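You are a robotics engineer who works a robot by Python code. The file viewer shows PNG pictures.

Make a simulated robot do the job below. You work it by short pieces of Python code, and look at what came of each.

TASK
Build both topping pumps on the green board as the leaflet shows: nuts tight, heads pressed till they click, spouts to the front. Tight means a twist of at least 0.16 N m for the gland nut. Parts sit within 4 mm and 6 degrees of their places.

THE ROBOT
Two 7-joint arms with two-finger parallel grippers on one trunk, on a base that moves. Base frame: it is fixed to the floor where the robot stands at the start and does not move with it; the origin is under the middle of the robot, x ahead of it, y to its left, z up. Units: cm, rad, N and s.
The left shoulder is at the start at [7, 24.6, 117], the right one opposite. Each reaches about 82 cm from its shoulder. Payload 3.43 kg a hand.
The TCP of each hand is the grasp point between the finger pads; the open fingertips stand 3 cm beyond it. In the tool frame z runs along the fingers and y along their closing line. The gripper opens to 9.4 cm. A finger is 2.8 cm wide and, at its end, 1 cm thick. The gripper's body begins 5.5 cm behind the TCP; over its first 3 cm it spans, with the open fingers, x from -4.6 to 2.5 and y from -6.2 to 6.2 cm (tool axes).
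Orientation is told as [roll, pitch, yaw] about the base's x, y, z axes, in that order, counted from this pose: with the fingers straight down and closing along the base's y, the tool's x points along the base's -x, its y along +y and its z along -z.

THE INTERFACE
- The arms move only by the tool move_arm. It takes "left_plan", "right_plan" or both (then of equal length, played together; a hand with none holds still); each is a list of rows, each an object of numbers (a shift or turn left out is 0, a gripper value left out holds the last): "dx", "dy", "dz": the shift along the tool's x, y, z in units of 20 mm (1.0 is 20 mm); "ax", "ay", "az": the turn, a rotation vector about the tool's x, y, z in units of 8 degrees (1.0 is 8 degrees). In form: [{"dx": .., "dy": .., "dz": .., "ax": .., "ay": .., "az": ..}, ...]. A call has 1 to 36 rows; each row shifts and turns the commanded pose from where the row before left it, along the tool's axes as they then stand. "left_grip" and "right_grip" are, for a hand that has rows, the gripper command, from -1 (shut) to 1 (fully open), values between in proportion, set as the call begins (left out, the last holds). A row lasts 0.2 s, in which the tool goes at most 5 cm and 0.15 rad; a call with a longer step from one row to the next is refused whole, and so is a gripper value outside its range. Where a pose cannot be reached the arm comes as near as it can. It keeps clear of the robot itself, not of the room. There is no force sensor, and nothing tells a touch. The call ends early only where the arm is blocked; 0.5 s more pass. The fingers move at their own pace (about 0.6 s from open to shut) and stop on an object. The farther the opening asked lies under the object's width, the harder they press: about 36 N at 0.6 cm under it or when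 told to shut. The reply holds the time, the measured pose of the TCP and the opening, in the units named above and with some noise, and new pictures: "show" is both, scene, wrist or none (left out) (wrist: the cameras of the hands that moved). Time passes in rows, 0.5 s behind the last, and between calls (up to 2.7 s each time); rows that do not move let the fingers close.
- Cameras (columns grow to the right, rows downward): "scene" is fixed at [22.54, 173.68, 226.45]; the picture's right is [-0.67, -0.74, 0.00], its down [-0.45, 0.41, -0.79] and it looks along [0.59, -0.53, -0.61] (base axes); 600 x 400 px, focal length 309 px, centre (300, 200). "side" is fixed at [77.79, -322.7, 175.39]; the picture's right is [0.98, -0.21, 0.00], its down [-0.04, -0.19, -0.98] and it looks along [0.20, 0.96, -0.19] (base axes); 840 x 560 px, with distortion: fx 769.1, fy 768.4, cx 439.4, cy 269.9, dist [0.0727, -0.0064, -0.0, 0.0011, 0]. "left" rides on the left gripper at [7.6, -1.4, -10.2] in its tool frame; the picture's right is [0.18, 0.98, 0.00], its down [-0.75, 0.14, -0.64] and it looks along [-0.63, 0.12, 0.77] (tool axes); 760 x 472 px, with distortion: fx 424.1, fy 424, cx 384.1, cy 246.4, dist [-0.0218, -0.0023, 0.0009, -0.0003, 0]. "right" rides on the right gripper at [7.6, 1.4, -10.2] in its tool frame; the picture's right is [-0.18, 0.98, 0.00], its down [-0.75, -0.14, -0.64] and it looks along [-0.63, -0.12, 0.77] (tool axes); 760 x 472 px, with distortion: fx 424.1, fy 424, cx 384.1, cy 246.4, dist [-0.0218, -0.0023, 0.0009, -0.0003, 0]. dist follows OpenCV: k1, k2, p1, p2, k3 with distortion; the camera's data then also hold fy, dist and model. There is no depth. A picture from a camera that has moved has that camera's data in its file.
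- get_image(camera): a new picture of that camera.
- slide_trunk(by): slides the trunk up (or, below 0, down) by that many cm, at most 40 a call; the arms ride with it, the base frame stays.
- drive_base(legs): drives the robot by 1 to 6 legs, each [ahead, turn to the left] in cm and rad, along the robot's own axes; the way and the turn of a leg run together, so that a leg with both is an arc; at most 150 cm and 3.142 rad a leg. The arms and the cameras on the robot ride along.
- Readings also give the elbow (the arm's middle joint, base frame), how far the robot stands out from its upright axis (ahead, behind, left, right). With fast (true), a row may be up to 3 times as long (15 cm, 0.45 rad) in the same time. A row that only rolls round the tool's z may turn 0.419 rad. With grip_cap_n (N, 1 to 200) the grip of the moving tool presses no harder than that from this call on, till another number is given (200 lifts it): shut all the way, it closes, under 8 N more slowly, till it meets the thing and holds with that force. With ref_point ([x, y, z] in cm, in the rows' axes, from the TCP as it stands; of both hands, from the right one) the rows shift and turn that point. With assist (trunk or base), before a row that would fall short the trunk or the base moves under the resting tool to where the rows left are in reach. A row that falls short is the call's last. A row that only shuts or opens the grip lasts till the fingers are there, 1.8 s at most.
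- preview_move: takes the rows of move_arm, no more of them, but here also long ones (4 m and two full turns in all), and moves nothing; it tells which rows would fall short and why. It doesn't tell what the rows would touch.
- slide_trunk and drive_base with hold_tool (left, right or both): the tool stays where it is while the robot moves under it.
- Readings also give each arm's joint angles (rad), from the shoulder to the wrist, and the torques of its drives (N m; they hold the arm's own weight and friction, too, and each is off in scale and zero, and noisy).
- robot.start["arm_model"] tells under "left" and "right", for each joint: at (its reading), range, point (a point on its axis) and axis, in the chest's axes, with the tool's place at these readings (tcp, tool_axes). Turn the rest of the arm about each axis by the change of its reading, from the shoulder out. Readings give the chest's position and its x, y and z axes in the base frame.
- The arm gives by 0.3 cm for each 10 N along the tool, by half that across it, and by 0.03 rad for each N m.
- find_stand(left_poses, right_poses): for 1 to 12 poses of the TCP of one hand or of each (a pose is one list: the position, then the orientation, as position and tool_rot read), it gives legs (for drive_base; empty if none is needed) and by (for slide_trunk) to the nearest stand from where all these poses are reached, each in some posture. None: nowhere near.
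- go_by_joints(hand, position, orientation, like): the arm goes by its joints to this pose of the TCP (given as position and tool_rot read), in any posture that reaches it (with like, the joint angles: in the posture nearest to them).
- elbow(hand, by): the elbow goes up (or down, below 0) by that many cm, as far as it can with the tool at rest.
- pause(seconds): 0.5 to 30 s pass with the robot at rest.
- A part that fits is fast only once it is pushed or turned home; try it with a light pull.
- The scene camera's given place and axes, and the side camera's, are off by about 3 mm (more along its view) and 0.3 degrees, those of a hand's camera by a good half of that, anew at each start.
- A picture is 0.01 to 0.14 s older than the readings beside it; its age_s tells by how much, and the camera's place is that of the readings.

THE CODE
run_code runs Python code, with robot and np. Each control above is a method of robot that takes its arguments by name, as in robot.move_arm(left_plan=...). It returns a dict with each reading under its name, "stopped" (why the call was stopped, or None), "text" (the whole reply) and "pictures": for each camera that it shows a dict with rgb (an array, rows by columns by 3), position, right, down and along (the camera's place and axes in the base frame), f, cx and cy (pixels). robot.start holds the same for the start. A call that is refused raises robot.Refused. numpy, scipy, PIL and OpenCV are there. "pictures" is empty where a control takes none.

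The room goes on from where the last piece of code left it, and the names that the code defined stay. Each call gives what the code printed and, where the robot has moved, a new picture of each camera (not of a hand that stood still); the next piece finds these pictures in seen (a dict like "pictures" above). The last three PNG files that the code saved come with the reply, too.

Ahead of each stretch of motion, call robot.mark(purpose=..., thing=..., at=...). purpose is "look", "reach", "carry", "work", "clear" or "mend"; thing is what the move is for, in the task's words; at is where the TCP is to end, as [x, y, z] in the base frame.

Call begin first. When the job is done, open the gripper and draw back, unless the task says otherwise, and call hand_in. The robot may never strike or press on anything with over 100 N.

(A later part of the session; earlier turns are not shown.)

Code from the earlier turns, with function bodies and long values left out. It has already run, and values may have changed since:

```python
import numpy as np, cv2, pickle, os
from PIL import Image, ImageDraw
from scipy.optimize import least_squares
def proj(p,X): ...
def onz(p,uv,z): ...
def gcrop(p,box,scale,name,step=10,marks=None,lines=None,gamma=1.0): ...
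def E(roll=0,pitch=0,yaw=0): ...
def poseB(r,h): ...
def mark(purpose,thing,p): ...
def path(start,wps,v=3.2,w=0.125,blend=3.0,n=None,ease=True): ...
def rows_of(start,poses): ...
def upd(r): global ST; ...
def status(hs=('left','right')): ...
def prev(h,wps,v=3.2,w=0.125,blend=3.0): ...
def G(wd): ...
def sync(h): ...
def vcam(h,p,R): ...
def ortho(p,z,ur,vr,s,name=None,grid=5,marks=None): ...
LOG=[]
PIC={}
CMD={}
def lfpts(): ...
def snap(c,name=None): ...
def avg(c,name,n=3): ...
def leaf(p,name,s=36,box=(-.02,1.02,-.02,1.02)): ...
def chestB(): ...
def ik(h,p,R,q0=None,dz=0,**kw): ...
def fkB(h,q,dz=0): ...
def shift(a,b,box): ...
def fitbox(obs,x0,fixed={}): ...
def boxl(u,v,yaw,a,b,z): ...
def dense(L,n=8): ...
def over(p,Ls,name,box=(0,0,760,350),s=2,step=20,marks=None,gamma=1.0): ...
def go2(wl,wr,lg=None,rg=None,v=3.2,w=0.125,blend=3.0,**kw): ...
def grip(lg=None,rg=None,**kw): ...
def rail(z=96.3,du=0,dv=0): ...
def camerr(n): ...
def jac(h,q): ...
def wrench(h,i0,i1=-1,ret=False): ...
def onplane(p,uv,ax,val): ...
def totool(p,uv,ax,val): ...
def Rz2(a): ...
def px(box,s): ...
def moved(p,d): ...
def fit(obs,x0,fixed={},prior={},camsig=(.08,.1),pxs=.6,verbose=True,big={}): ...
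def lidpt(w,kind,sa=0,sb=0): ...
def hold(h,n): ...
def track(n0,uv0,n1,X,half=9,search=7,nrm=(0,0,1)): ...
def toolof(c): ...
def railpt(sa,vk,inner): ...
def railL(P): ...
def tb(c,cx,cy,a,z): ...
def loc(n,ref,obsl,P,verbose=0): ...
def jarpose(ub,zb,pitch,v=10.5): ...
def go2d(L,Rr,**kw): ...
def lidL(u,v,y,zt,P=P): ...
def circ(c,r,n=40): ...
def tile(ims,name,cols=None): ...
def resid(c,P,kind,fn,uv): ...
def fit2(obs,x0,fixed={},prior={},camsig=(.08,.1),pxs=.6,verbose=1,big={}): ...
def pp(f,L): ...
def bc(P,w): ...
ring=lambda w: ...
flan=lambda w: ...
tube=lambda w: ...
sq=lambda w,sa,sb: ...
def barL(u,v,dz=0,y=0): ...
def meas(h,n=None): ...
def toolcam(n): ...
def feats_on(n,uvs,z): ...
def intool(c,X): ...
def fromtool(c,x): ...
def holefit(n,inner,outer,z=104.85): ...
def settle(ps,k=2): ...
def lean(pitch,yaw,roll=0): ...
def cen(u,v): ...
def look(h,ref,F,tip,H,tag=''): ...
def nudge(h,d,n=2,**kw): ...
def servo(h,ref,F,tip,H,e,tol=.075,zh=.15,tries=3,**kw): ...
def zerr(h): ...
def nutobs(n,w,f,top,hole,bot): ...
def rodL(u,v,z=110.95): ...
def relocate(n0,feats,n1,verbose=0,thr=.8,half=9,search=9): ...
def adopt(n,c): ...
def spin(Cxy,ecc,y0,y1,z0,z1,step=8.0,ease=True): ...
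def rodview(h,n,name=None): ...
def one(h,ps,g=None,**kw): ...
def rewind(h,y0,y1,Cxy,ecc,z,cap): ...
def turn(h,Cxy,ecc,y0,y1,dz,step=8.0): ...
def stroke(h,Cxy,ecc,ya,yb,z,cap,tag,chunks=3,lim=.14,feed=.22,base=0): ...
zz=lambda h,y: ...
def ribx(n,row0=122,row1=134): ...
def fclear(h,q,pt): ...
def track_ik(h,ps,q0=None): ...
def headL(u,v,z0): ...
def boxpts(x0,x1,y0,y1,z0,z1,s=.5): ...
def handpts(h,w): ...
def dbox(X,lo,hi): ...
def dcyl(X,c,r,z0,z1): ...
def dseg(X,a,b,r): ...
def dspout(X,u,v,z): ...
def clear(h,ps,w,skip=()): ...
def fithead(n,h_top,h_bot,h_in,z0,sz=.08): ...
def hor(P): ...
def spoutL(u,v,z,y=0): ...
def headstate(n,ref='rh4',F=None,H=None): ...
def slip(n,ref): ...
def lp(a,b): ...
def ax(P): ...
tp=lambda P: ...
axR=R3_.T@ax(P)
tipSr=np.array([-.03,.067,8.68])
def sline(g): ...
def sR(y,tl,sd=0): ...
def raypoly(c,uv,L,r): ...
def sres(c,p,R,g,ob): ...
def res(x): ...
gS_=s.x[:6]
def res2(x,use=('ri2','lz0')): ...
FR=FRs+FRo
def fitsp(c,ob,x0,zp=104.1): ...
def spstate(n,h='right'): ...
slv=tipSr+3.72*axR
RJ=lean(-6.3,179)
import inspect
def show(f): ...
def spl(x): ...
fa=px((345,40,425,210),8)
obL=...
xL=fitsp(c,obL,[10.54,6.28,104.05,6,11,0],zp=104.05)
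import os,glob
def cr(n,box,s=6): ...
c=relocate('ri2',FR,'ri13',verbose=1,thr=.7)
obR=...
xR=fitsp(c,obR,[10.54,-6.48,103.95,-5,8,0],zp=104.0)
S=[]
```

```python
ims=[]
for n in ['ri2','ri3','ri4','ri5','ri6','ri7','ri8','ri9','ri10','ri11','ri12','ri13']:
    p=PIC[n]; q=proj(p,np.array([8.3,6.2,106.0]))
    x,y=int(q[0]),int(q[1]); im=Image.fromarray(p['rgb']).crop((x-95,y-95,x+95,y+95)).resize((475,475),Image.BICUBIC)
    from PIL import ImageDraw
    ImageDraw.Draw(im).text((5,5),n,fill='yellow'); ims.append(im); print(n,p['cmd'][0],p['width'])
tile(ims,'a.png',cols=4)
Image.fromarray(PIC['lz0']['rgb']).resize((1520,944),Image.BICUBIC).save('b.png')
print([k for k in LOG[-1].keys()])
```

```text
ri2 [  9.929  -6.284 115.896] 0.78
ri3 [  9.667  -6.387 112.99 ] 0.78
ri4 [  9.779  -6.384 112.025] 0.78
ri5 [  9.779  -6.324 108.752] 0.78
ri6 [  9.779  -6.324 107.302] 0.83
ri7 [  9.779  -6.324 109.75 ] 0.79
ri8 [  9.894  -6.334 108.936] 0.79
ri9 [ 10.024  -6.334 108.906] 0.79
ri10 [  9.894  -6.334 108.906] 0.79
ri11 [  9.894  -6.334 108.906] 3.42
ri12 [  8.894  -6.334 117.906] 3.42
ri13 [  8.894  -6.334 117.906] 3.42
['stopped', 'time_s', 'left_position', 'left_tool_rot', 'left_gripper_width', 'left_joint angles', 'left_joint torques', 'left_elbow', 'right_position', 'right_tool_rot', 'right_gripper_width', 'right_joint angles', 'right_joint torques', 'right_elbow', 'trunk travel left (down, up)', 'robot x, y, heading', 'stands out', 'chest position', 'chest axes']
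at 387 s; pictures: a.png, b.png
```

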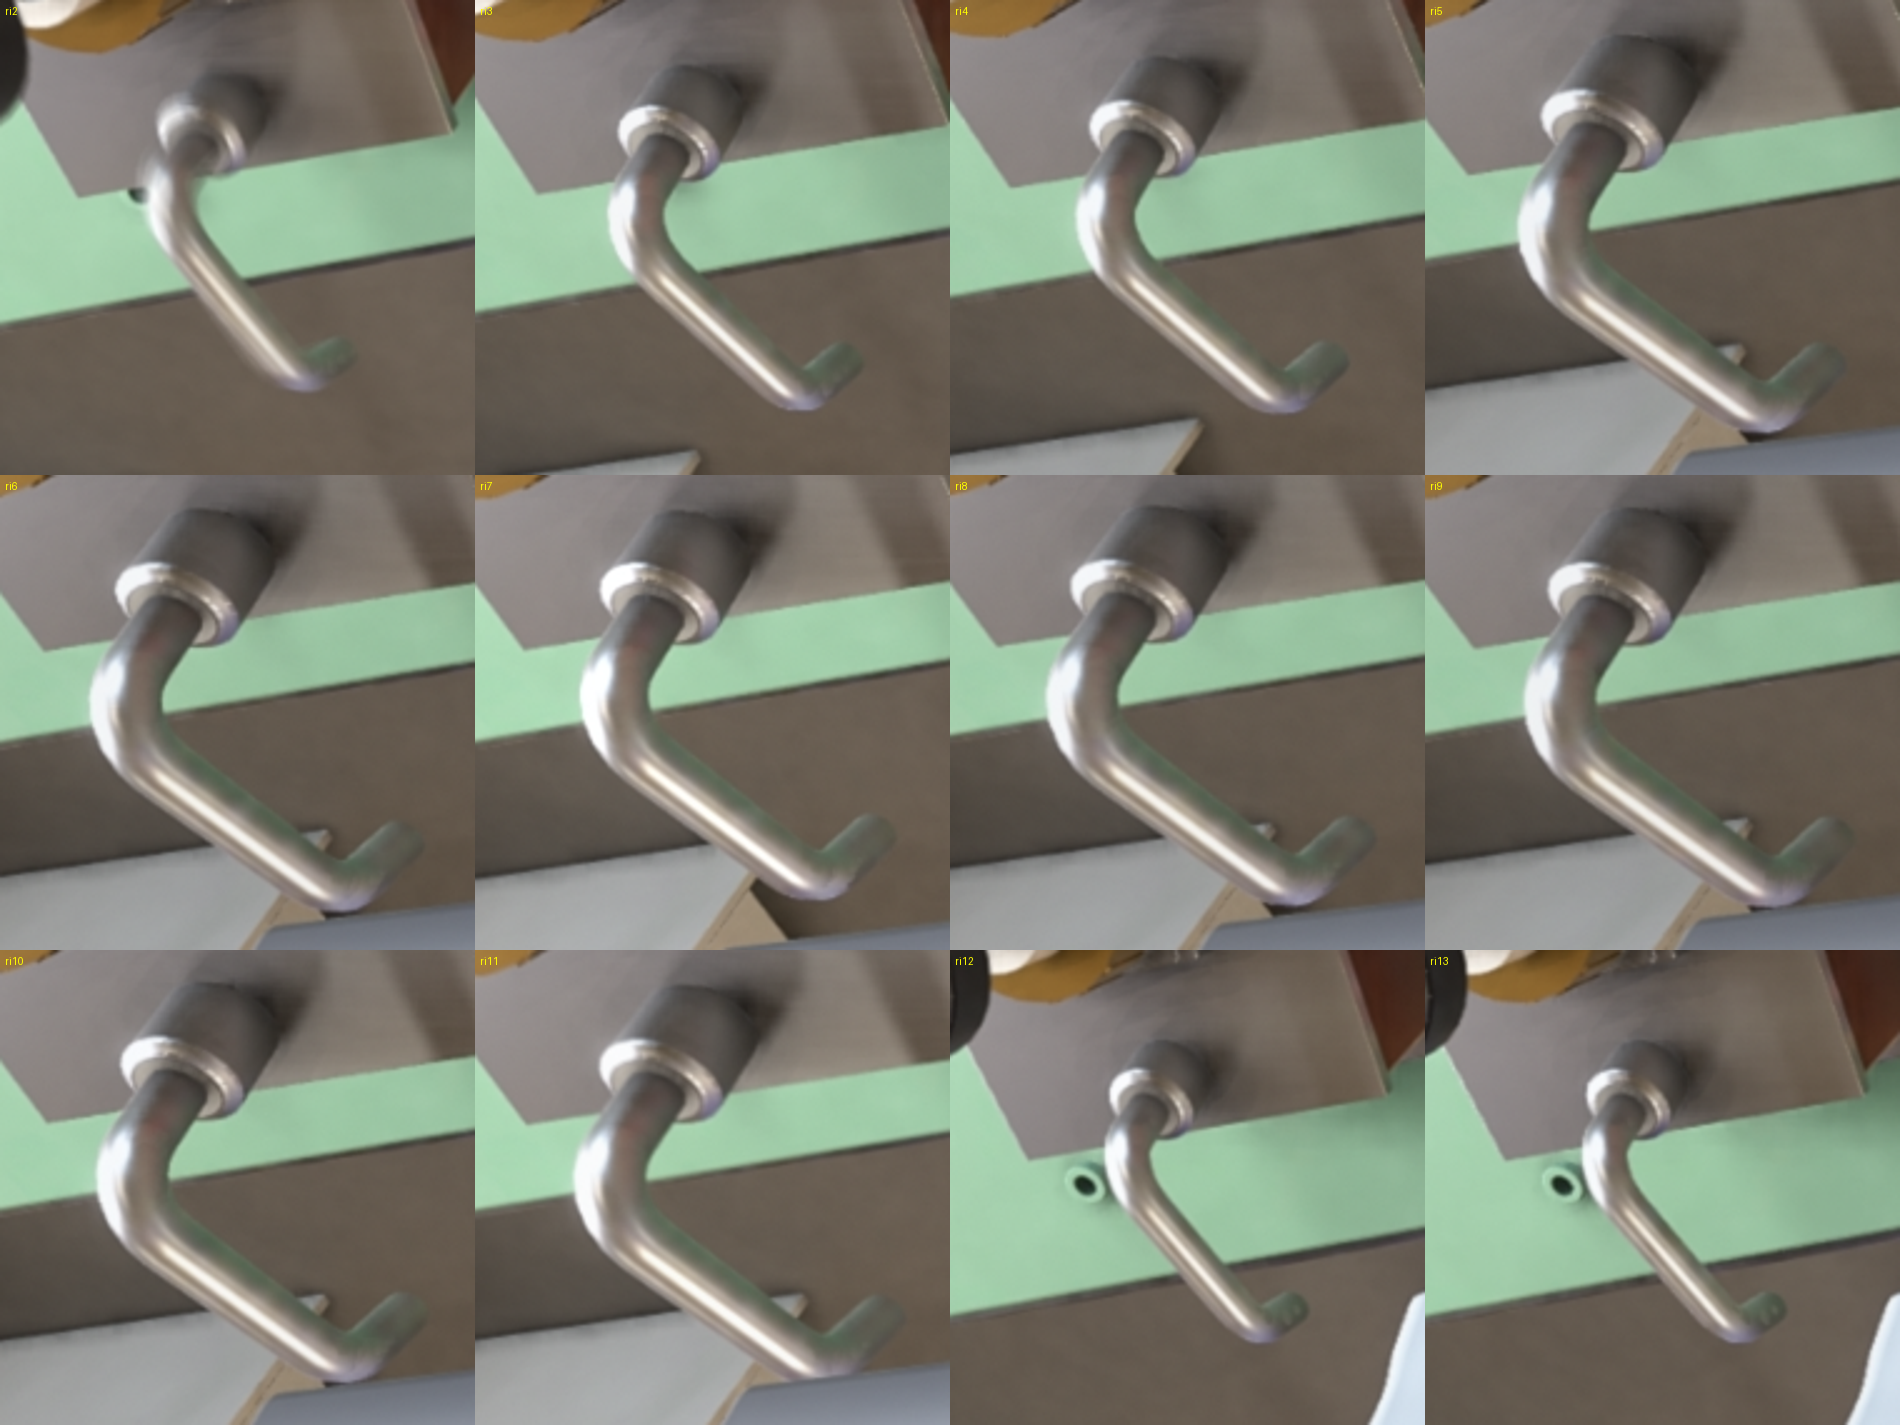

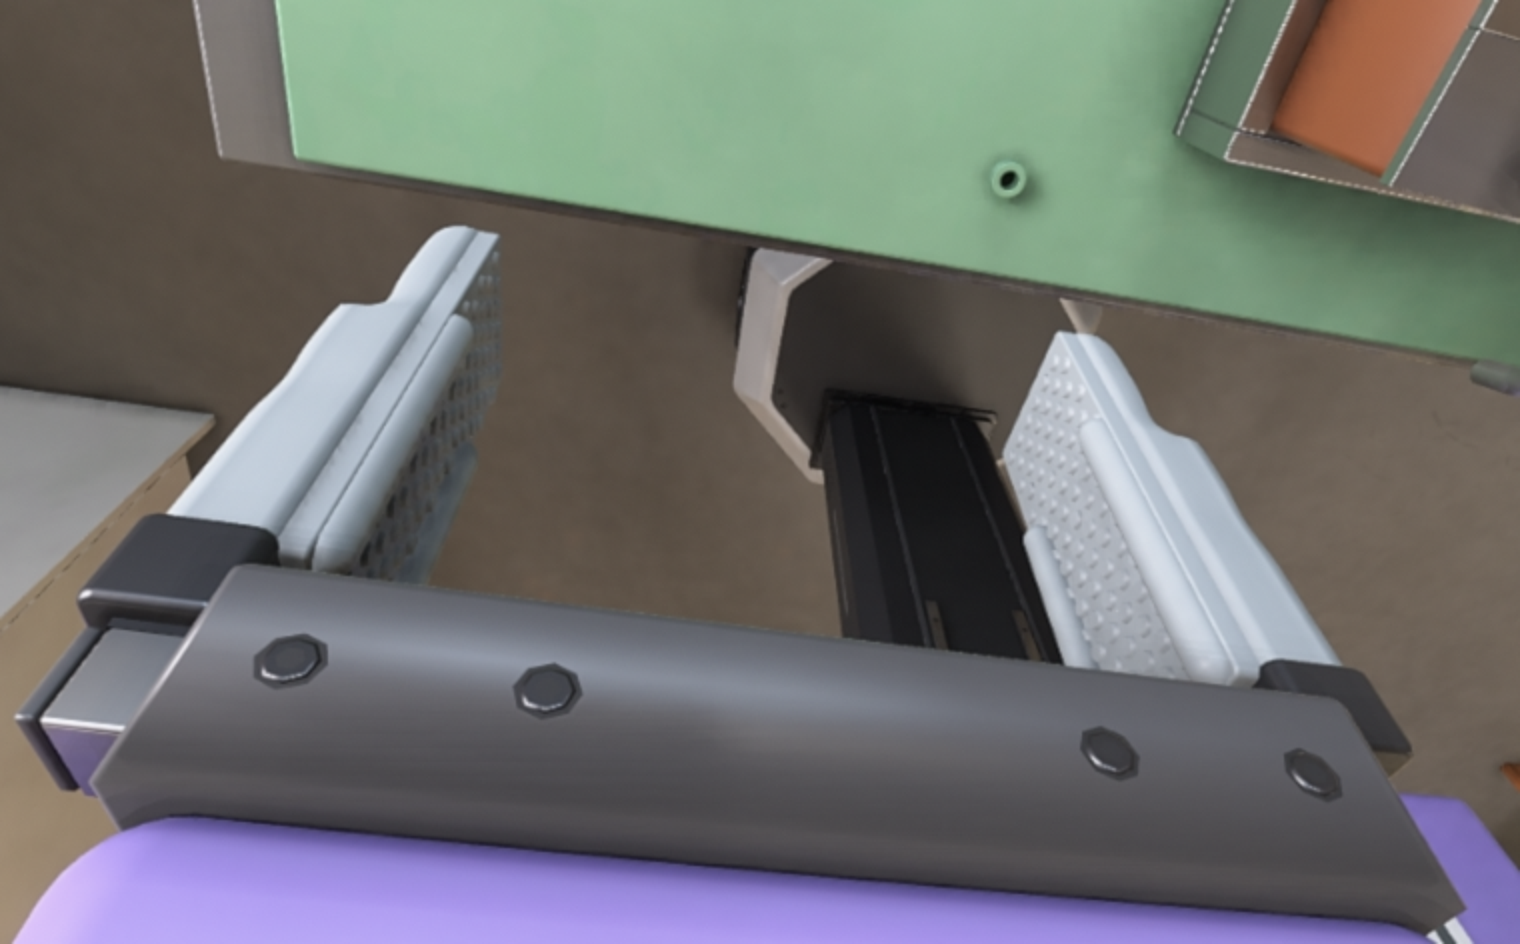

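```python
for i in range(len(LOG)-45,len(LOG)):
    l=LOG[i]; print(i,l['time_s'],'L',np.round(poseB(l,'left')[0],2),l['left_gripper_width'],'R',np.round(poseB(l,'right')[0],2),l['right_gripper_width'])
bx=(218,258,268,298)
ims=[]
avg('side','sdP',4)
for n in ['sdF','sdG','sdH','sdI','sdJ','sdK','sdM','sdO','sdP']:
    gcrop(PIC[n],bx,12,'t.png',10); im=Image.open('t.png').copy(); ImageDraw.Draw(im).text((300,20),n,fill='yellow'); ims.append(im)
tile(ims,'a.png',cols=3)
tile([Image.fromarray(PIC[n]['rgb']).crop((200,80,600,400)).resize((900,720),Image.BICUBIC) for n in ['li2','li3','li4','li5']],'b.png',cols=2)
for n in ['li2','li3','li4','li5']: print(n,PIC[n]['cmd'][0],PIC[n]['width'])
os.remove('t.png')
```

```text
122 306.1 L [ 32.54   7.29 105.76] 3.98 R [ 15.29  -6.36 119.46] 3.84
123 308.0 L [ 32.27   7.34 100.45] 3.03 R [ 15.15  -6.67 114.95] 3.84
124 309.5 L [ 32.3    7.29 100.46] 0.82 R [ 15.16  -6.32 113.97] 3.84
125 310.3 L [ 32.29   7.29 100.46] 0.82 R [ 15.07  -6.35 113.71] 3.84
126 311.1 L [ 32.26   7.31 100.47] 0.82 R [ 15.    -6.44 113.88] 3.84
127 311.8 L [ 32.23   7.31 100.47] 0.82 R [ 15.02  -6.42 113.87] 3.84
128 312.7 L [ 32.22   7.31 100.48] 0.82 R [ 14.99  -6.42 113.86] 3.84
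129 314.0 L [ 32.27   7.32 100.47] 0.82 R [ 15.31  -6.44 115.64] 3.84
130 315.8 L [ 32.31   7.19 106.43] 0.82 R [ 15.26  -6.32 113.79] 3.84
131 320.1 L [ 10.52  27.47 114.83] 0.82 R [ 19.14 -44.78 102.84] 6.23
132 321.9 L [ 10.53  27.47 114.83] 0.82 R [ 19.15 -44.72  94.77] 6.23
133 322.9 L [ 10.52  27.48 114.83] 0.82 R [ 19.16 -44.78  94.78] 3.83
134 327.8 L [ 10.52  27.5  114.82] 0.82 R [ 15.31   6.34 119.33] 3.83
135 329.5 L [ 10.51  27.5  114.83] 0.82 R [ 15.41   6.49 114.92] 3.83
136 330.6 L [ 10.52  27.5  114.83] 0.82 R [ 15.11   6.5  114.  ] 3.83
137 332.2 L [ 10.1   27.38 114.85] 0.82 R [ 15.17   6.48 113.7 ] 3.83
138 333.8 L [ 10.32  27.46 114.79] 0.82 R [ 15.28   6.26 115.49] 3.83
139 335.0 L [ 10.33  27.45 114.77] 0.82 R [ 15.36   6.6  113.82] 3.83
140 340.1 L [  9.83   6.18 115.63] 0.82 R [ 32.26  -7.6  105.7 ] 5.81
141 341.8 L [  9.85   6.49 112.5 ] 0.82 R [ 32.25  -7.56 100.5 ] 3.0
142 343.8 L [  9.79   6.31 112.22] 0.82 R [ 32.18  -7.62 100.54] 0.79
143 345.5 L [  9.75   6.21 111.22] 0.82 R [ 32.    -7.73 106.61] 0.78
144 347.7 L [  9.87   6.32 108.82] 0.82 R [ 31.94  -7.75 106.7 ] 0.78
145 348.5 L [  9.83   6.32 108.77] 0.83 R [ 31.79  -7.73 106.77] 0.78
146 349.4 L [  9.79   6.41 108.88] 0.85 R [ 32.14  -7.76 106.68] 0.78
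147 353.3 L [  6.    30.01 118.91] 9.42 R [  9.94  -6.35 115.84] 0.78
148 355.9 L [  5.73  30.   118.97] 9.42 R [  9.69  -6.4  113.  ] 0.78
149 357.4 L [  5.86  30.04 118.88] 9.42 R [  9.7   -6.48 111.79] 0.78
150 359.1 L [  5.79  29.95 119.02] 9.42 R [  9.78  -6.38 109.13] 0.78
151 360.6 L [  5.52  29.88 119.  ] 9.42 R [  9.57  -6.41 108.81] 0.83
152 362.1 L [  5.82  29.9  119.  ] 9.42 R [  9.66  -6.42 109.66] 0.79
153 363.6 L [  5.8   29.97 118.89] 9.42 R [  9.73  -6.28 108.94] 0.79
154 364.6 L [  5.75  29.91 119.02] 9.42 R [  9.64  -6.38 108.87] 0.79
155 365.2 L [  5.76  29.93 118.98] 9.42 R [  9.59  -6.38 108.83] 0.79
156 366.0 L [  5.92  29.94 119.03] 9.42 R [  9.75  -6.48 108.68] 3.42
157 369.8 L [  5.93  29.97 119.02] 9.42 R [  8.82  -6.54 117.68] 3.42
158 382.9 L [  5.95  29.96 119.01] 9.42 R [  8.85  -6.56 117.65] 3.42
159 383.4 L [  5.95  29.96 119.01] 9.42 R [  8.85  -6.56 117.65] 3.42
160 383.9 L [  5.95  29.96 119.01] 9.42 R [  8.85  -6.56 117.66] 3.42
161 384.4 L [  5.95  29.96 119.01] 9.42 R [  8.85  -6.56 117.65] 3.42
162 384.9 L [  5.95  29.96 119.01] 9.42 R [  8.85  -6.56 117.65] 3.42
163 385.4 L [  5.95  29.96 119.01] 9.42 R [  8.85  -6.56 117.65] 3.42
164 385.9 L [  5.95  29.96 119.01] 9.42 R [  8.85  -6.56 117.65] 3.42
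165 386.4 L [  5.95  29.96 119.01] 9.42 R [  8.85  -6.56 117.65] 3.42
166 387.0 L [  5.95  29.96 119.01] 9.42 R [  8.85  -6.56 117.65] 3.42
li2 [  9.809   6.343 112.134] 0.82
li3 [  9.829   6.363 111.434] 0.82
li4 [  9.849   6.393 108.09 ] 0.82
li5 [  9.849   6.393 107.64 ] 0.83
at 387 s; pictures: a.png, b.png
```

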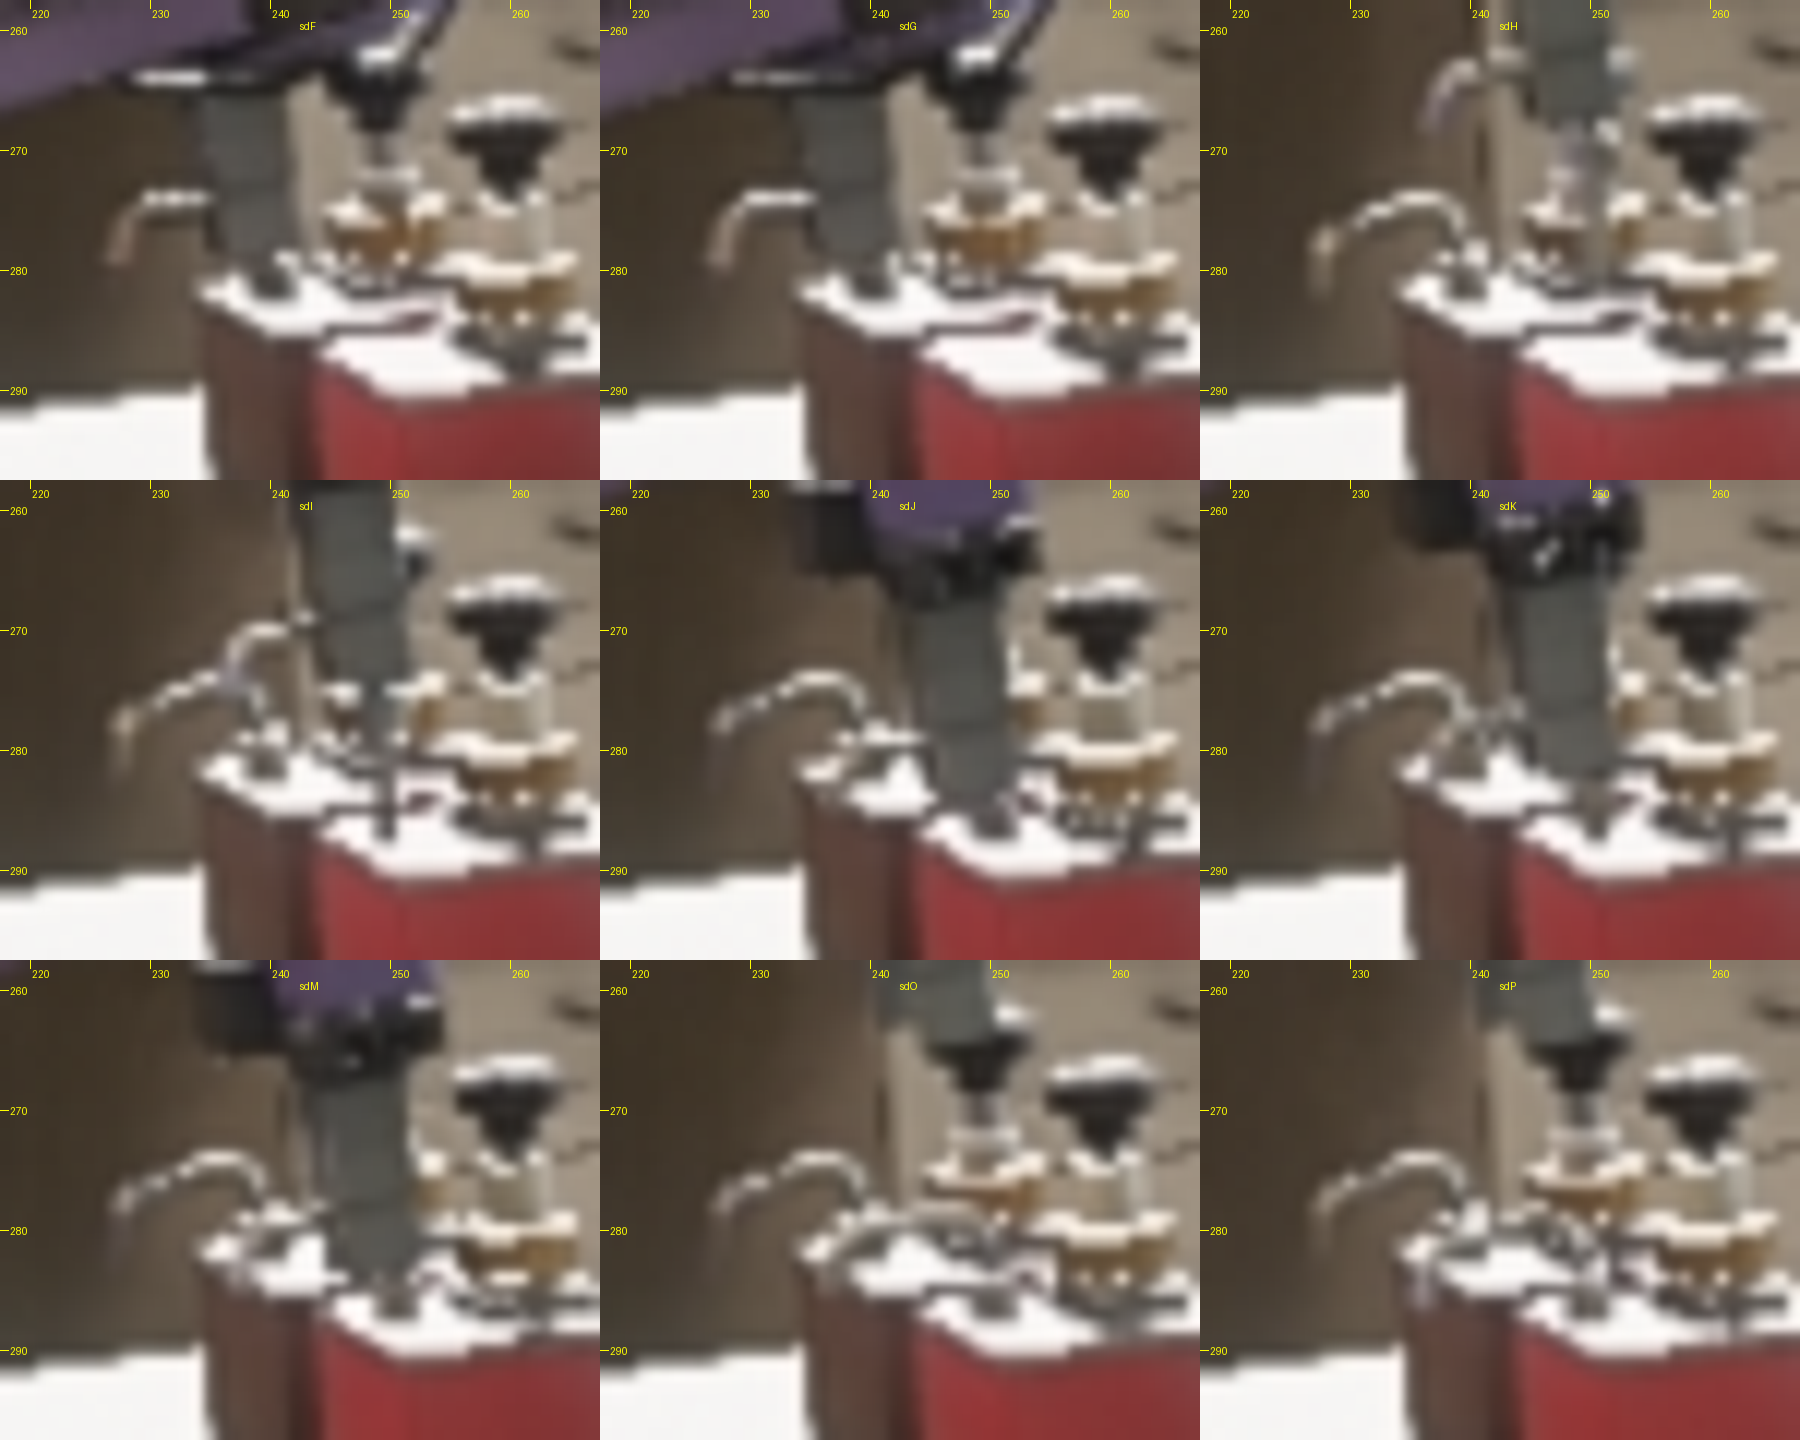

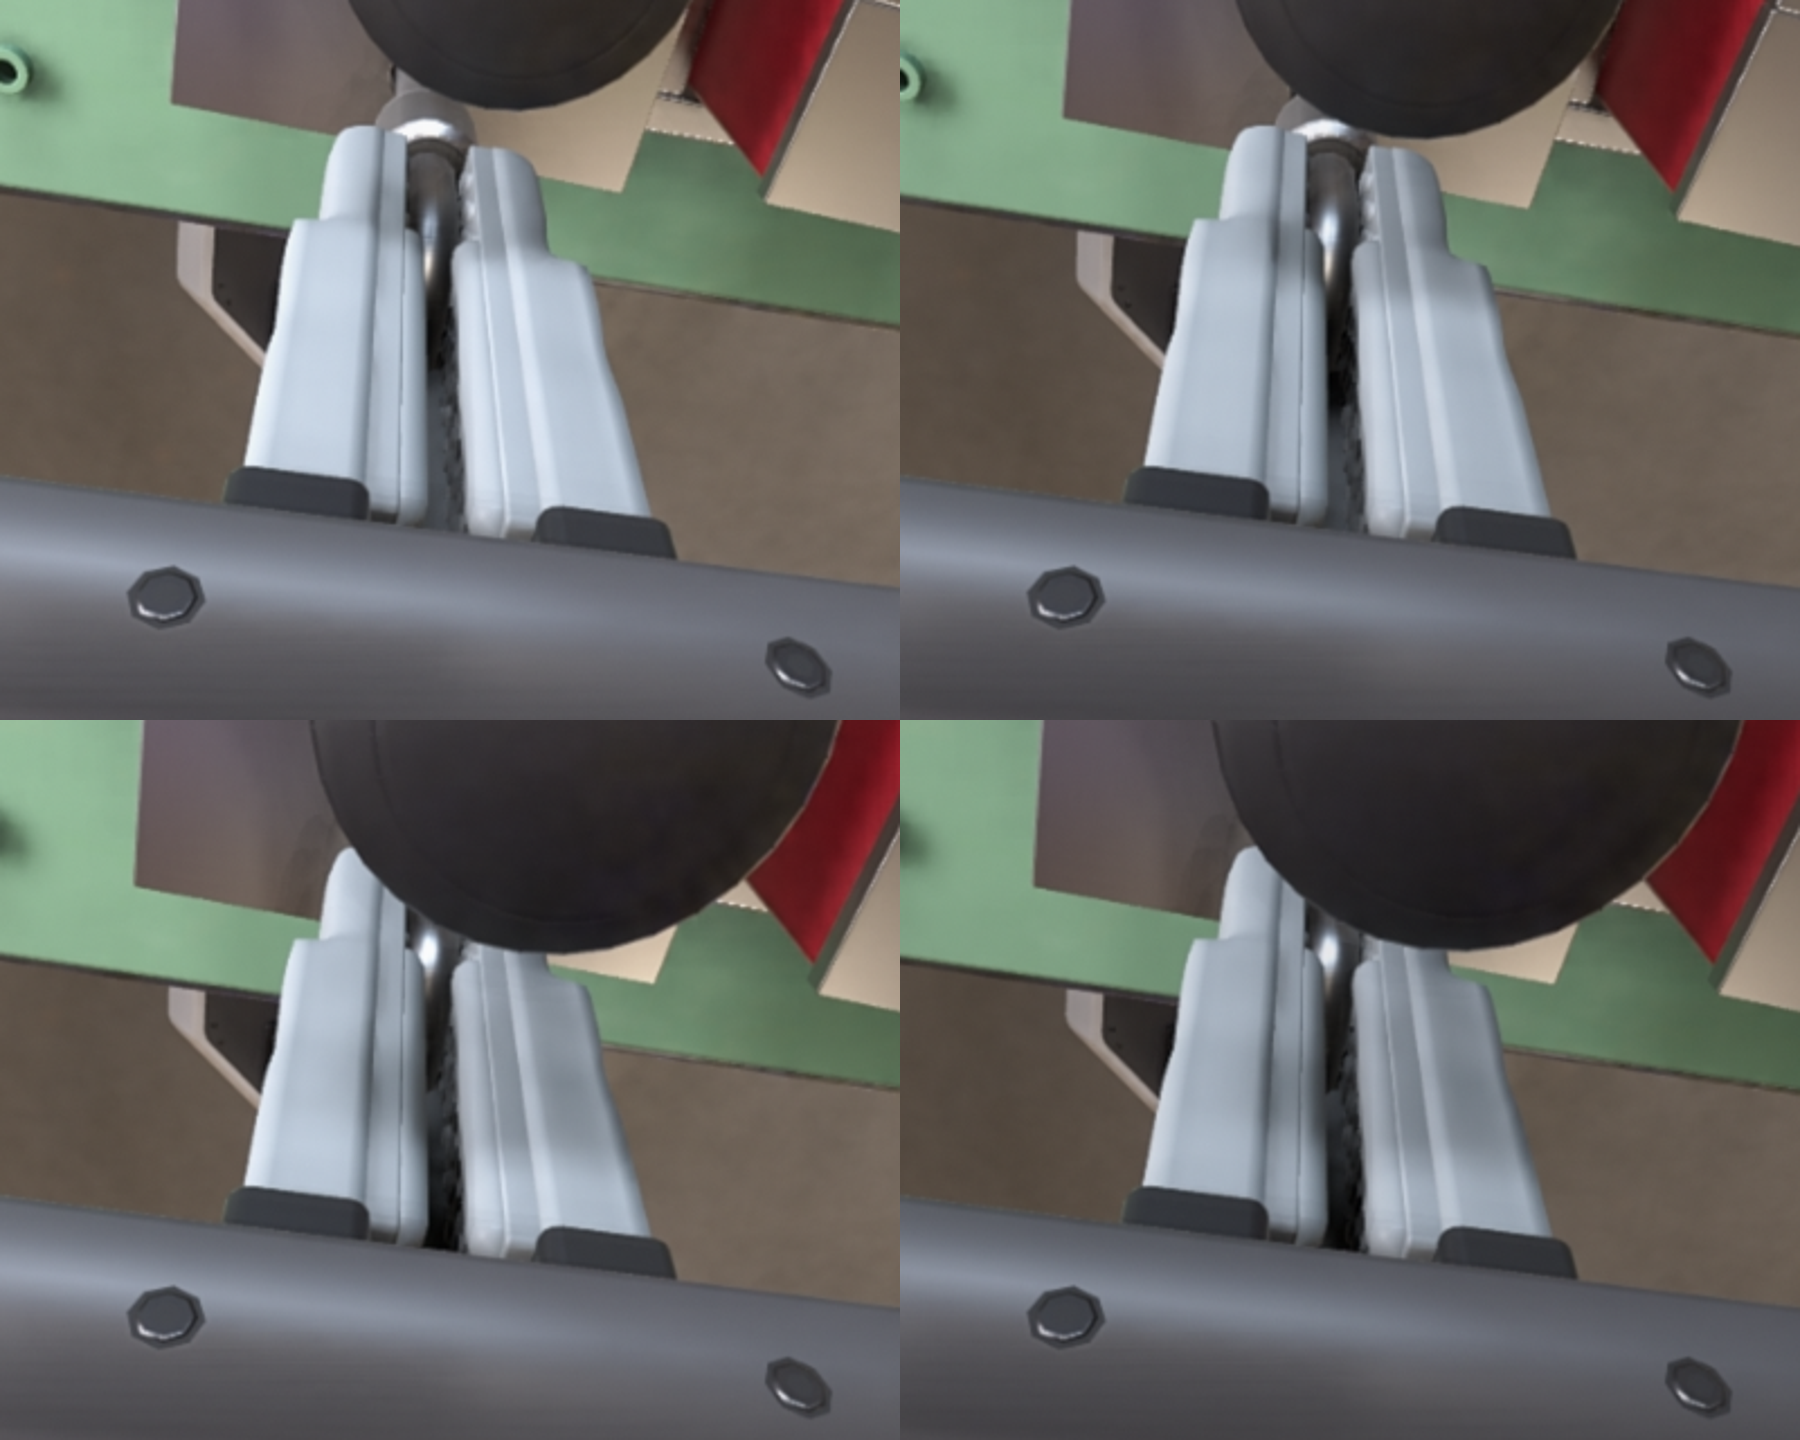

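```python
from scipy.ndimage import map_coordinates, gaussian_filter
def edges_tube(c,x,which=range(11,21)):
    """silhouette points of the tube found along normals of the projected centre line"""
    R=sR(*x[3:6]); Lc=sline(gS_)@R.T+np.array(x[:3])
    a,b=Lc[10],Lc[11]; P=[a+(b-a)*t for t in np.linspace(0.05,.95,10)]
    d=(b-a)/np.linalg.norm(b-a); out=[]
    im=gaussian_filter(c['rgb'].astype(float),(0.6,0.6,0))
    for p in P:
        view=p-c['position']; n=np.cross(view,d); n/=np.linalg.norm(n)
        for sg in (1,-1):
            q0=proj(c,p); q1=proj(c,p+sg*.43*n); u=(q1-q0); r=np.linalg.norm(u); u/=r
            ts=np.arange(r-3.5,r+3.5,.1); pts=q0+ts[:,None]*u
            v=np.stack([map_coordinates(im[...,k],[pts[:,1]-.5,pts[:,0]-.5],order=1) for k in range(3)],1)
            g=np.linalg.norm(np.gradient(v,axis=0),axis=1); out.append(pts[np.argmax(g)])
    return np.array(out)
def rel(n0,n1,X,half=14):
    q=proj(PIC[n0],X); q1=proj(PIC[n1],X)
    A=cv2.cvtColor(PIC[n0]['rgb'],cv2.COLOR_RGB2GRAY).astype(np.float32); B=cv2.cvtColor(PIC[n1]['rgb'],cv2.COLOR_RGB2GRAY).astype(np.float32)
    a=cv2.getRectSubPix(A,(2*half,2*half),tuple(map(float,q))); b=cv2.getRectSubPix(B,(2*half,2*half),tuple(map(float,q1)))
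    M=np.eye(2,3,dtype=np.float32); cv2.findTransformECC(a,b,M,cv2.MOTION_TRANSLATION); return M[:,2]
Lc=sline(gS_)@sR(*xL[3:6]).T+xL[:3]
pts=dict(lidcorner=np.array([9.2,10.9,103.87]),sleeve=Lc[0],bend=Lc[6],nozbend=Lc[16])
for n in ['ri6','ri7','ri8','ri9','ri10','ri11']:
    print(n,[(k,np.round(rel('ri5',n,X),2)) for k,X in pts.items()])
print()
for n in ['ri4']:
    print(n,[(k,np.round(rel('ri3',n,X),2)) for k,X in pts.items()])
print(xL,xR)
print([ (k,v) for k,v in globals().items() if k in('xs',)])
```

```text
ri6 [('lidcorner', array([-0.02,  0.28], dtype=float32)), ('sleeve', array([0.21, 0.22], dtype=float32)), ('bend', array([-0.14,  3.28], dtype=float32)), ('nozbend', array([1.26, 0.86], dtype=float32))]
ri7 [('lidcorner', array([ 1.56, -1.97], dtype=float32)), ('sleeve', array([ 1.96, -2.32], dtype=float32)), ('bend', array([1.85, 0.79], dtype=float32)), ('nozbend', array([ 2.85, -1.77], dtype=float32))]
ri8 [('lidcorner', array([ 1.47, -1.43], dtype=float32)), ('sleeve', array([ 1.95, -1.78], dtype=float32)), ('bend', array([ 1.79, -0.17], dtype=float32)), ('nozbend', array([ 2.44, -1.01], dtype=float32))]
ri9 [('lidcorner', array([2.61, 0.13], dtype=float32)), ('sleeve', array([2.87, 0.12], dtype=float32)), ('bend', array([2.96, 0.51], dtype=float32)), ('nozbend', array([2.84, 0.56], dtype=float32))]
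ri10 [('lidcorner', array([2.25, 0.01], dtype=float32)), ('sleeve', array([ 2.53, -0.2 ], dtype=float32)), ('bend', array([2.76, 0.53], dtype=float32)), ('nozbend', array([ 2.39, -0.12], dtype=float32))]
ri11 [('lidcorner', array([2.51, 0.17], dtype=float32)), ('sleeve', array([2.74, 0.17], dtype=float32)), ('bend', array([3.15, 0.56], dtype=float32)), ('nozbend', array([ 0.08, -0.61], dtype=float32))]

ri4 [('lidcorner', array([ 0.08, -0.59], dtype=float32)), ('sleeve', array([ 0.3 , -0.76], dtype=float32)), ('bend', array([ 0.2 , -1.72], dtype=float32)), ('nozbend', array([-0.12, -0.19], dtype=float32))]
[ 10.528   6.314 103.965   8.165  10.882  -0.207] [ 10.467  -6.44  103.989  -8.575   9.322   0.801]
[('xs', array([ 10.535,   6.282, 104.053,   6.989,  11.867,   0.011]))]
at 387 s; pictures: none, as the robot has not moved
```

```python
c=relocate('ri2',FR,'ri13',verbose=0,thr=.7)
f1=px((80,30,290,170),7); f2=px((280,0,500,130),7)
cl=pp(f1,[(259,862),(1264,683)]); cr_=pp(f2,[(211,795),(1369,596)])
for z in (103.8,103.87,103.95):
    A=np.array([onz(c,q,z) for q in cl]); B=np.array([onz(c,q,z) for q in cr_])
    print(z,'L',A[:,:2].round(2).tolist(),'w',np.linalg.norm(A[0]-A[1]).round(3),'mid',A.mean(0),'yaw',np.degrees(np.arctan2(-(A[0]-A[1])[0],(A[0]-A[1])[1])).round(2),'| R w',np.linalg.norm(B[0]-B[1]).round(3),'mid',B.mean(0),'yaw',np.degrees(np.arctan2(-(B[0]-B[1])[0],(B[0]-B[1])[1])).round(2))
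A=np.array([onz(c,q,103.87) for q in cl]); mid=A.mean(0)
def r(x): 
    R=sR(*x[3:6]); ax=R[:,2]; p=np.array(x[:3]); h=p-ax*(p[2]-103.67)/ax[2]
    return np.r_[sres(c,p,R,gS_,obL)/.6,(h[1]-mid[1])/.03]
s=least_squares(r,xL,loss='soft_l1',f_scale=2); print(s.x,np.sqrt(np.diag(np.linalg.pinv(s.jac.T@s.jac))))
print('front edge z',s.x[2]-.88*np.sin(np.radians(s.x[4])))
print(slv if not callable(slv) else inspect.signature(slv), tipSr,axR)
for n in ['ri3','ri4','ri5','ri6','ri7','ri8','ri9','ri10','ri11']:
    cc=relocate('ri2',FR,n,verbose=0,thr=.7); print(n,toolof(cc)[0],PIC[n]['cmd'][0])
```

```text
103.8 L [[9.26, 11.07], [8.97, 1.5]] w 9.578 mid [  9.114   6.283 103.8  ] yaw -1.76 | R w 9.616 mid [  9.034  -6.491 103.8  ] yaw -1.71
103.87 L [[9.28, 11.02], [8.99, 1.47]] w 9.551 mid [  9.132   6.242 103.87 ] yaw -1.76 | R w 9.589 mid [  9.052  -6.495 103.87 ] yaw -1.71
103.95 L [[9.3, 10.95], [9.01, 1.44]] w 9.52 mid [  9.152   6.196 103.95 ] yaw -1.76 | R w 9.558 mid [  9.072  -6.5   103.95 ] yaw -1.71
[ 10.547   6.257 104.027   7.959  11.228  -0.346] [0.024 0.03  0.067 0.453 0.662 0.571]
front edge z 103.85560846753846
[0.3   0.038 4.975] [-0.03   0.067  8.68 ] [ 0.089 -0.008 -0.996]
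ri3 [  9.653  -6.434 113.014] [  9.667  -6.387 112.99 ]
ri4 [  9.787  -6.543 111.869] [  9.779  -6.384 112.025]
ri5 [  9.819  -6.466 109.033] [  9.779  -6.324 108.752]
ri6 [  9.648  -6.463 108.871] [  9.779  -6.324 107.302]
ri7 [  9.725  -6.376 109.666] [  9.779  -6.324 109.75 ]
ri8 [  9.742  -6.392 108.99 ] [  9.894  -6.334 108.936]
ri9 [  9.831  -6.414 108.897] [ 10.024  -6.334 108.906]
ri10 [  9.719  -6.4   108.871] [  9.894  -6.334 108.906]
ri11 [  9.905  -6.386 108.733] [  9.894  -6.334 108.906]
at 387 s; pictures: none, as the robot has not moved
```

```python
RT=lean(-14.6,179)
slvR=np.array([10.467,-6.44,104.0])
gT=slvR-RT@slv; print(gT)
cT=gT+np.array([0.06,0.08,0.2])
ps=path(CMD['right'],[(cT-RT[:,2]*3.5,RT),(cT,RT)],v=1.6,blend=1.5)
pv=robot.preview_move(right_plan=rows_of(CMD['right'],ps)); print(len(ps),pv['text'][:300])
for p,R in ps: print(np.round(p,2))
mark('mend','strawberry spout',cT)
one('right',ps)
avg('right','rm0'); avg('side','sdQ',4)
c=relocate('ri2',FR,'rm0',verbose=1,thr=.7); print(toolof(c)[0],gT,zerr('right'))
over(c,spl(xR),'a.png',box=(200,60,560,340),s=4)
```

```text
[ 10.044  -6.498 108.966]
30 right hand would fall short: row 23, 24, 25, 26, 27, 28 (row 23: joint 6, 7 at its end (1 is at the shoulder); short by 0.2 cm and 0.122 rad; another posture of the arm reaches the last pose; with assist the robot looks for a place from which the rows are in reach)
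[  8.9   -6.33 117.83]
[  8.92  -6.34 117.68]
[  8.95  -6.34 117.48]
[  8.98  -6.34 117.28]
[  9.    -6.35 117.07]
[  9.03  -6.35 116.87]
[  9.06  -6.36 116.66]
[  9.09  -6.36 116.46]
[  9.11  -6.36 116.26]
[  9.14  -6.37 116.05]
[  9.17  -6.37 115.85]
[  9.2   -6.37 115.65]
[  9.22  -6.38 115.44]
[  9.25  -6.38 115.24]
[  9.28  -6.38 115.04]
[  9.3   -6.39 114.83]
[  9.33  -6.39 114.63]
[  9.36  -6.39 114.43]
[  9.39  -6.4  114.22]
[  9.41  -6.4  114.02]
[  9.44  -6.4  113.82]
[  9.47  -6.41 113.61]
[  9.49  -6.41 113.41]
[  9.52  -6.41 113.2 ]
[  9.55  -6.42 113.  ]
[  9.58  -6.42 112.79]
[  9.67  -6.42 112.15]
[  9.86  -6.42 110.84]
[ 10.03  -6.42 109.7 ]
[ 10.1   -6.42 109.17]
tracked 3 of 9 [2.6 4.6 0.9]
[  9.233  -6.504 113.368] [ 10.044  -6.498 108.966] [-0.869 -0.101  4.241]
at 392 s; pictures: scene, right, side, a.png
```

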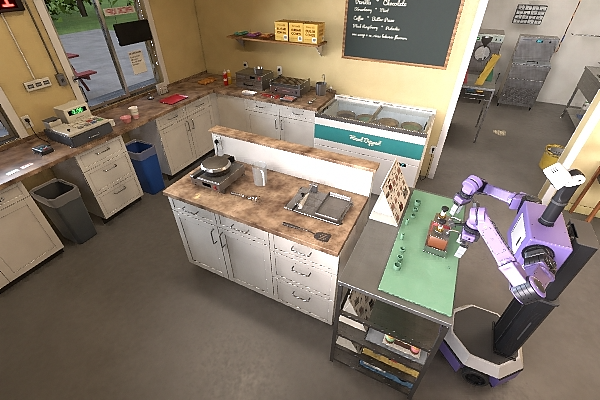

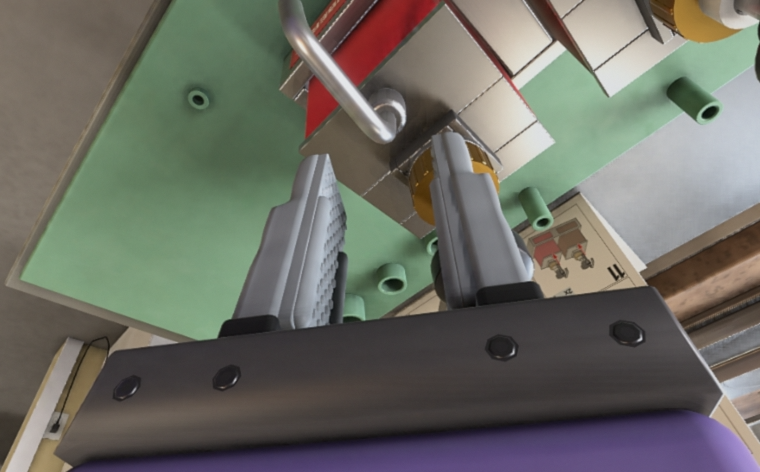

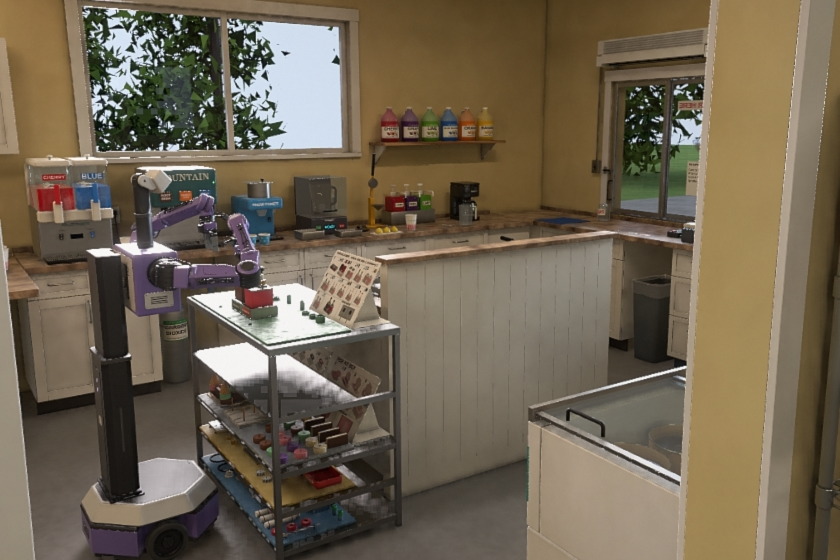

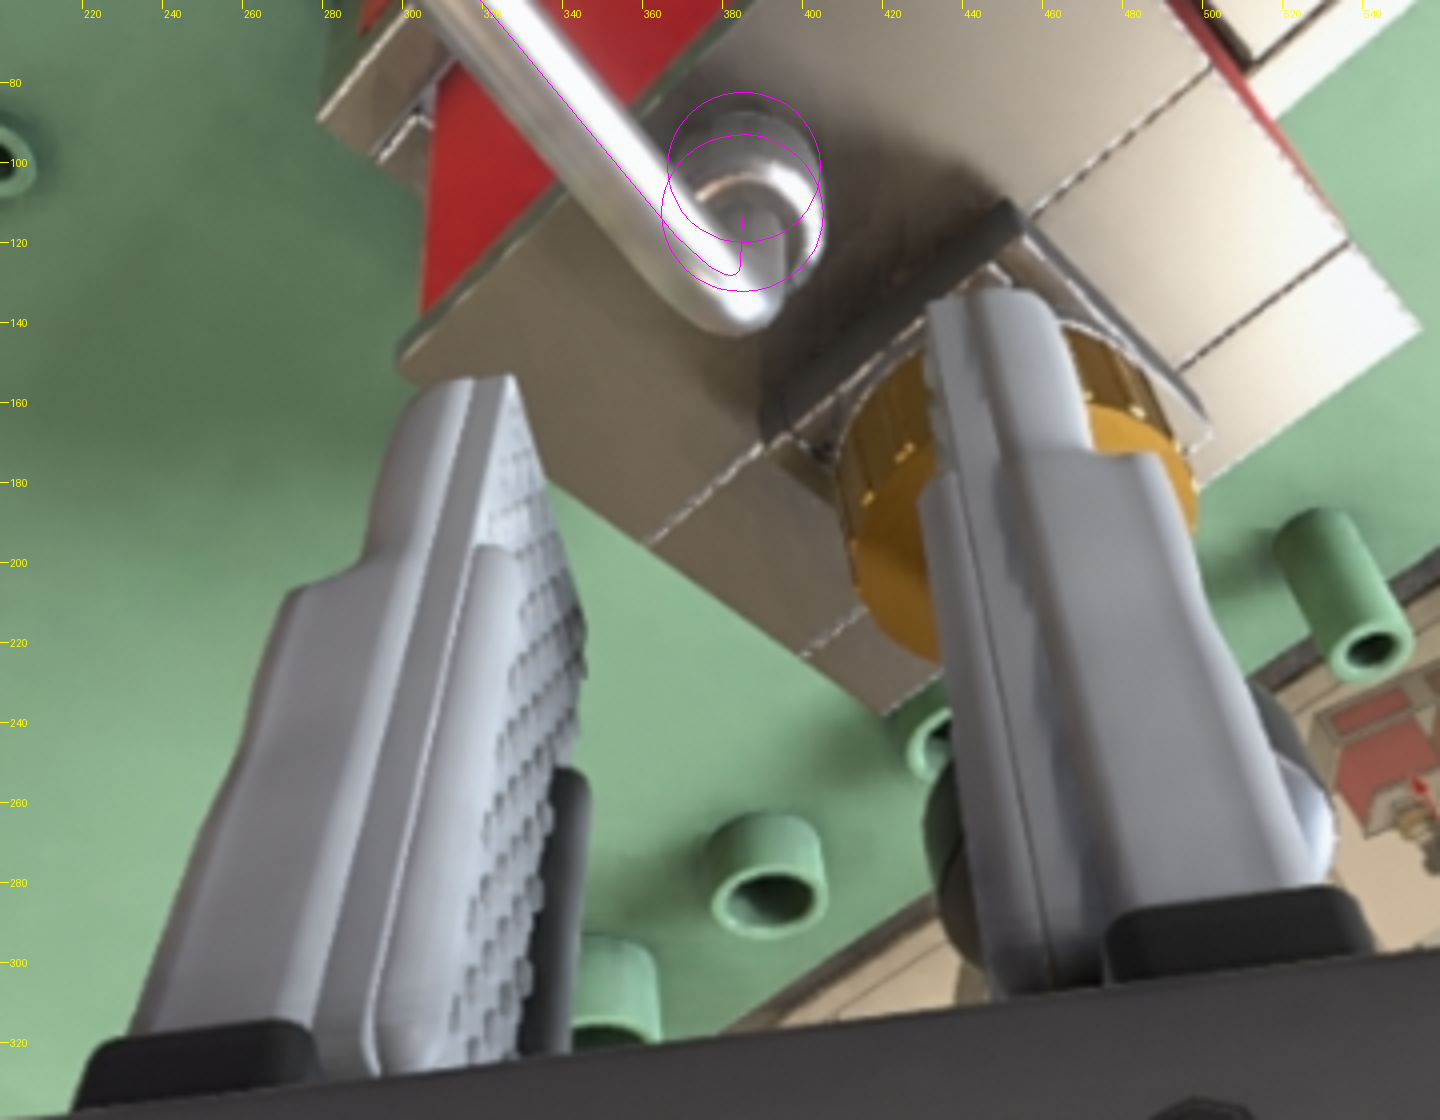

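```python
print(RT); print(RJ); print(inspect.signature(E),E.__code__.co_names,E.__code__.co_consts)
print(E(0,0,179)); print(E(0,0,np.radians(179)))
print(ST.get('text','')[:1500]); print(ST['stopped'])
pA,RA=poseB(ST,'right'); print(pA); print(RA); print(fkB('right',ST['right_joint angles']))
print(ST['right_joint angles'],LOG[-2]['right_joint angles'])
print(ST['right_joint torques'],LOG[-2]['right_joint torques'])
print(ST['chest position'],LOG[-2]['chest position'])
print(CMD['right'])
for k,v in robot.start['arm_model']['right'].items():
    print(k,v if k!='joints' else [(j['range']) for j in v])
bx=(218,250,278,310); ims=[]
for n in ['sdP','sdQ']:
    gcrop(PIC[n],bx,14,'t.png',10); ims.append(Image.open('t.png').copy())
tile(ims,'a.png'); os.remove('t.png')
```

```text
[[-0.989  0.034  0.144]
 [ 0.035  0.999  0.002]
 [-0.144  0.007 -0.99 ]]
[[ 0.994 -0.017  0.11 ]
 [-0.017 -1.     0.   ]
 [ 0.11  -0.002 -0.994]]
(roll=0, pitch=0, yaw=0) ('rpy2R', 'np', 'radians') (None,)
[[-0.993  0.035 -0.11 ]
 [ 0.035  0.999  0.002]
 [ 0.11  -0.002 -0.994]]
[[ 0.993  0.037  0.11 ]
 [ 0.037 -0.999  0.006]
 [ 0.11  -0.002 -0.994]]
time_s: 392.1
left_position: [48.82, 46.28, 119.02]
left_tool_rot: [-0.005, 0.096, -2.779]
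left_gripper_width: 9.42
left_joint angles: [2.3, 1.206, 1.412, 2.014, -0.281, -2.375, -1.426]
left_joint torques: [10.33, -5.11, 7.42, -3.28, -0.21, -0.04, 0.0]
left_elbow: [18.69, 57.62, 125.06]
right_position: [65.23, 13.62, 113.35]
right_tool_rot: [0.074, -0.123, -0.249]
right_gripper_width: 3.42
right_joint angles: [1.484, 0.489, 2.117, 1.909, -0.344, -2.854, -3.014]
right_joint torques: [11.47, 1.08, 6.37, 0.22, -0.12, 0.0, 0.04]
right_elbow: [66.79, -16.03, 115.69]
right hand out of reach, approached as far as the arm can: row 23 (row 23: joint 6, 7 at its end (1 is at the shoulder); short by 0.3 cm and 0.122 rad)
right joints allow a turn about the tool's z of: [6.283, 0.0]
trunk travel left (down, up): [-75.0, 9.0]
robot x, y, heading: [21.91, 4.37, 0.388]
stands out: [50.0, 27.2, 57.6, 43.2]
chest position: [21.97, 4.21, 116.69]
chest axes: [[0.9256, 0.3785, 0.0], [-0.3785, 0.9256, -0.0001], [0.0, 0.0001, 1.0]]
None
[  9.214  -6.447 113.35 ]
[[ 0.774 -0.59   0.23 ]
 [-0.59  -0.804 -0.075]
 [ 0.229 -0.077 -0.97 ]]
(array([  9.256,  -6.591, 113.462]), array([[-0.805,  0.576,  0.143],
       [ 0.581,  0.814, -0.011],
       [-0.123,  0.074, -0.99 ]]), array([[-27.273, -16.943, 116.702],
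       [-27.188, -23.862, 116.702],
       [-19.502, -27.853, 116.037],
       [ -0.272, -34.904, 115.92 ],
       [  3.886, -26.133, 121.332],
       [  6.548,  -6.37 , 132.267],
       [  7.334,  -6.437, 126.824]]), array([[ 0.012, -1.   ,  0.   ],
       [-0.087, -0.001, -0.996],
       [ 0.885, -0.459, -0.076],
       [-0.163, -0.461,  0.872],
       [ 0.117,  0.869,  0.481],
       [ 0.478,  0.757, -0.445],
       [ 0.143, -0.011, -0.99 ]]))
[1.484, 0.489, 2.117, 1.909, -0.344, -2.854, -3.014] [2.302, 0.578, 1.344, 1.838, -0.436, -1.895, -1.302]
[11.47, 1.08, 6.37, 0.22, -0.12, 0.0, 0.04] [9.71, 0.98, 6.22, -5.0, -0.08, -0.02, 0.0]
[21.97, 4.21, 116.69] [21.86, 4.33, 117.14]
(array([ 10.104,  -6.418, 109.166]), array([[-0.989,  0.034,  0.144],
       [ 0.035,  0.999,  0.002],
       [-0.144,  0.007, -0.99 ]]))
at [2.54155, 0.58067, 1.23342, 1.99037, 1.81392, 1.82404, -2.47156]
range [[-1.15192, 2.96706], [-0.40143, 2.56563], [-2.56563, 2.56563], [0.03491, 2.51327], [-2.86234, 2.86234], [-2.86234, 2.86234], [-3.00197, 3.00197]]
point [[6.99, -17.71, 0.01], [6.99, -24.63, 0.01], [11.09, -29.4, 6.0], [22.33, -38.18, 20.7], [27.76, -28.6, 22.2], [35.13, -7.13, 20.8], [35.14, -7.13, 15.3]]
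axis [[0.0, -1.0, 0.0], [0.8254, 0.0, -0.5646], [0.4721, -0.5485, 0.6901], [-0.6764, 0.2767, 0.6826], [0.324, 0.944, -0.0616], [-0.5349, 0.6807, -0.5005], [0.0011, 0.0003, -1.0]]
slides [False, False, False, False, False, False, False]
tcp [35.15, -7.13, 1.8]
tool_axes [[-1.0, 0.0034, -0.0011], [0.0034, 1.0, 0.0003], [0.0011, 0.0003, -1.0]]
at 392 s; pictures: a.png
```

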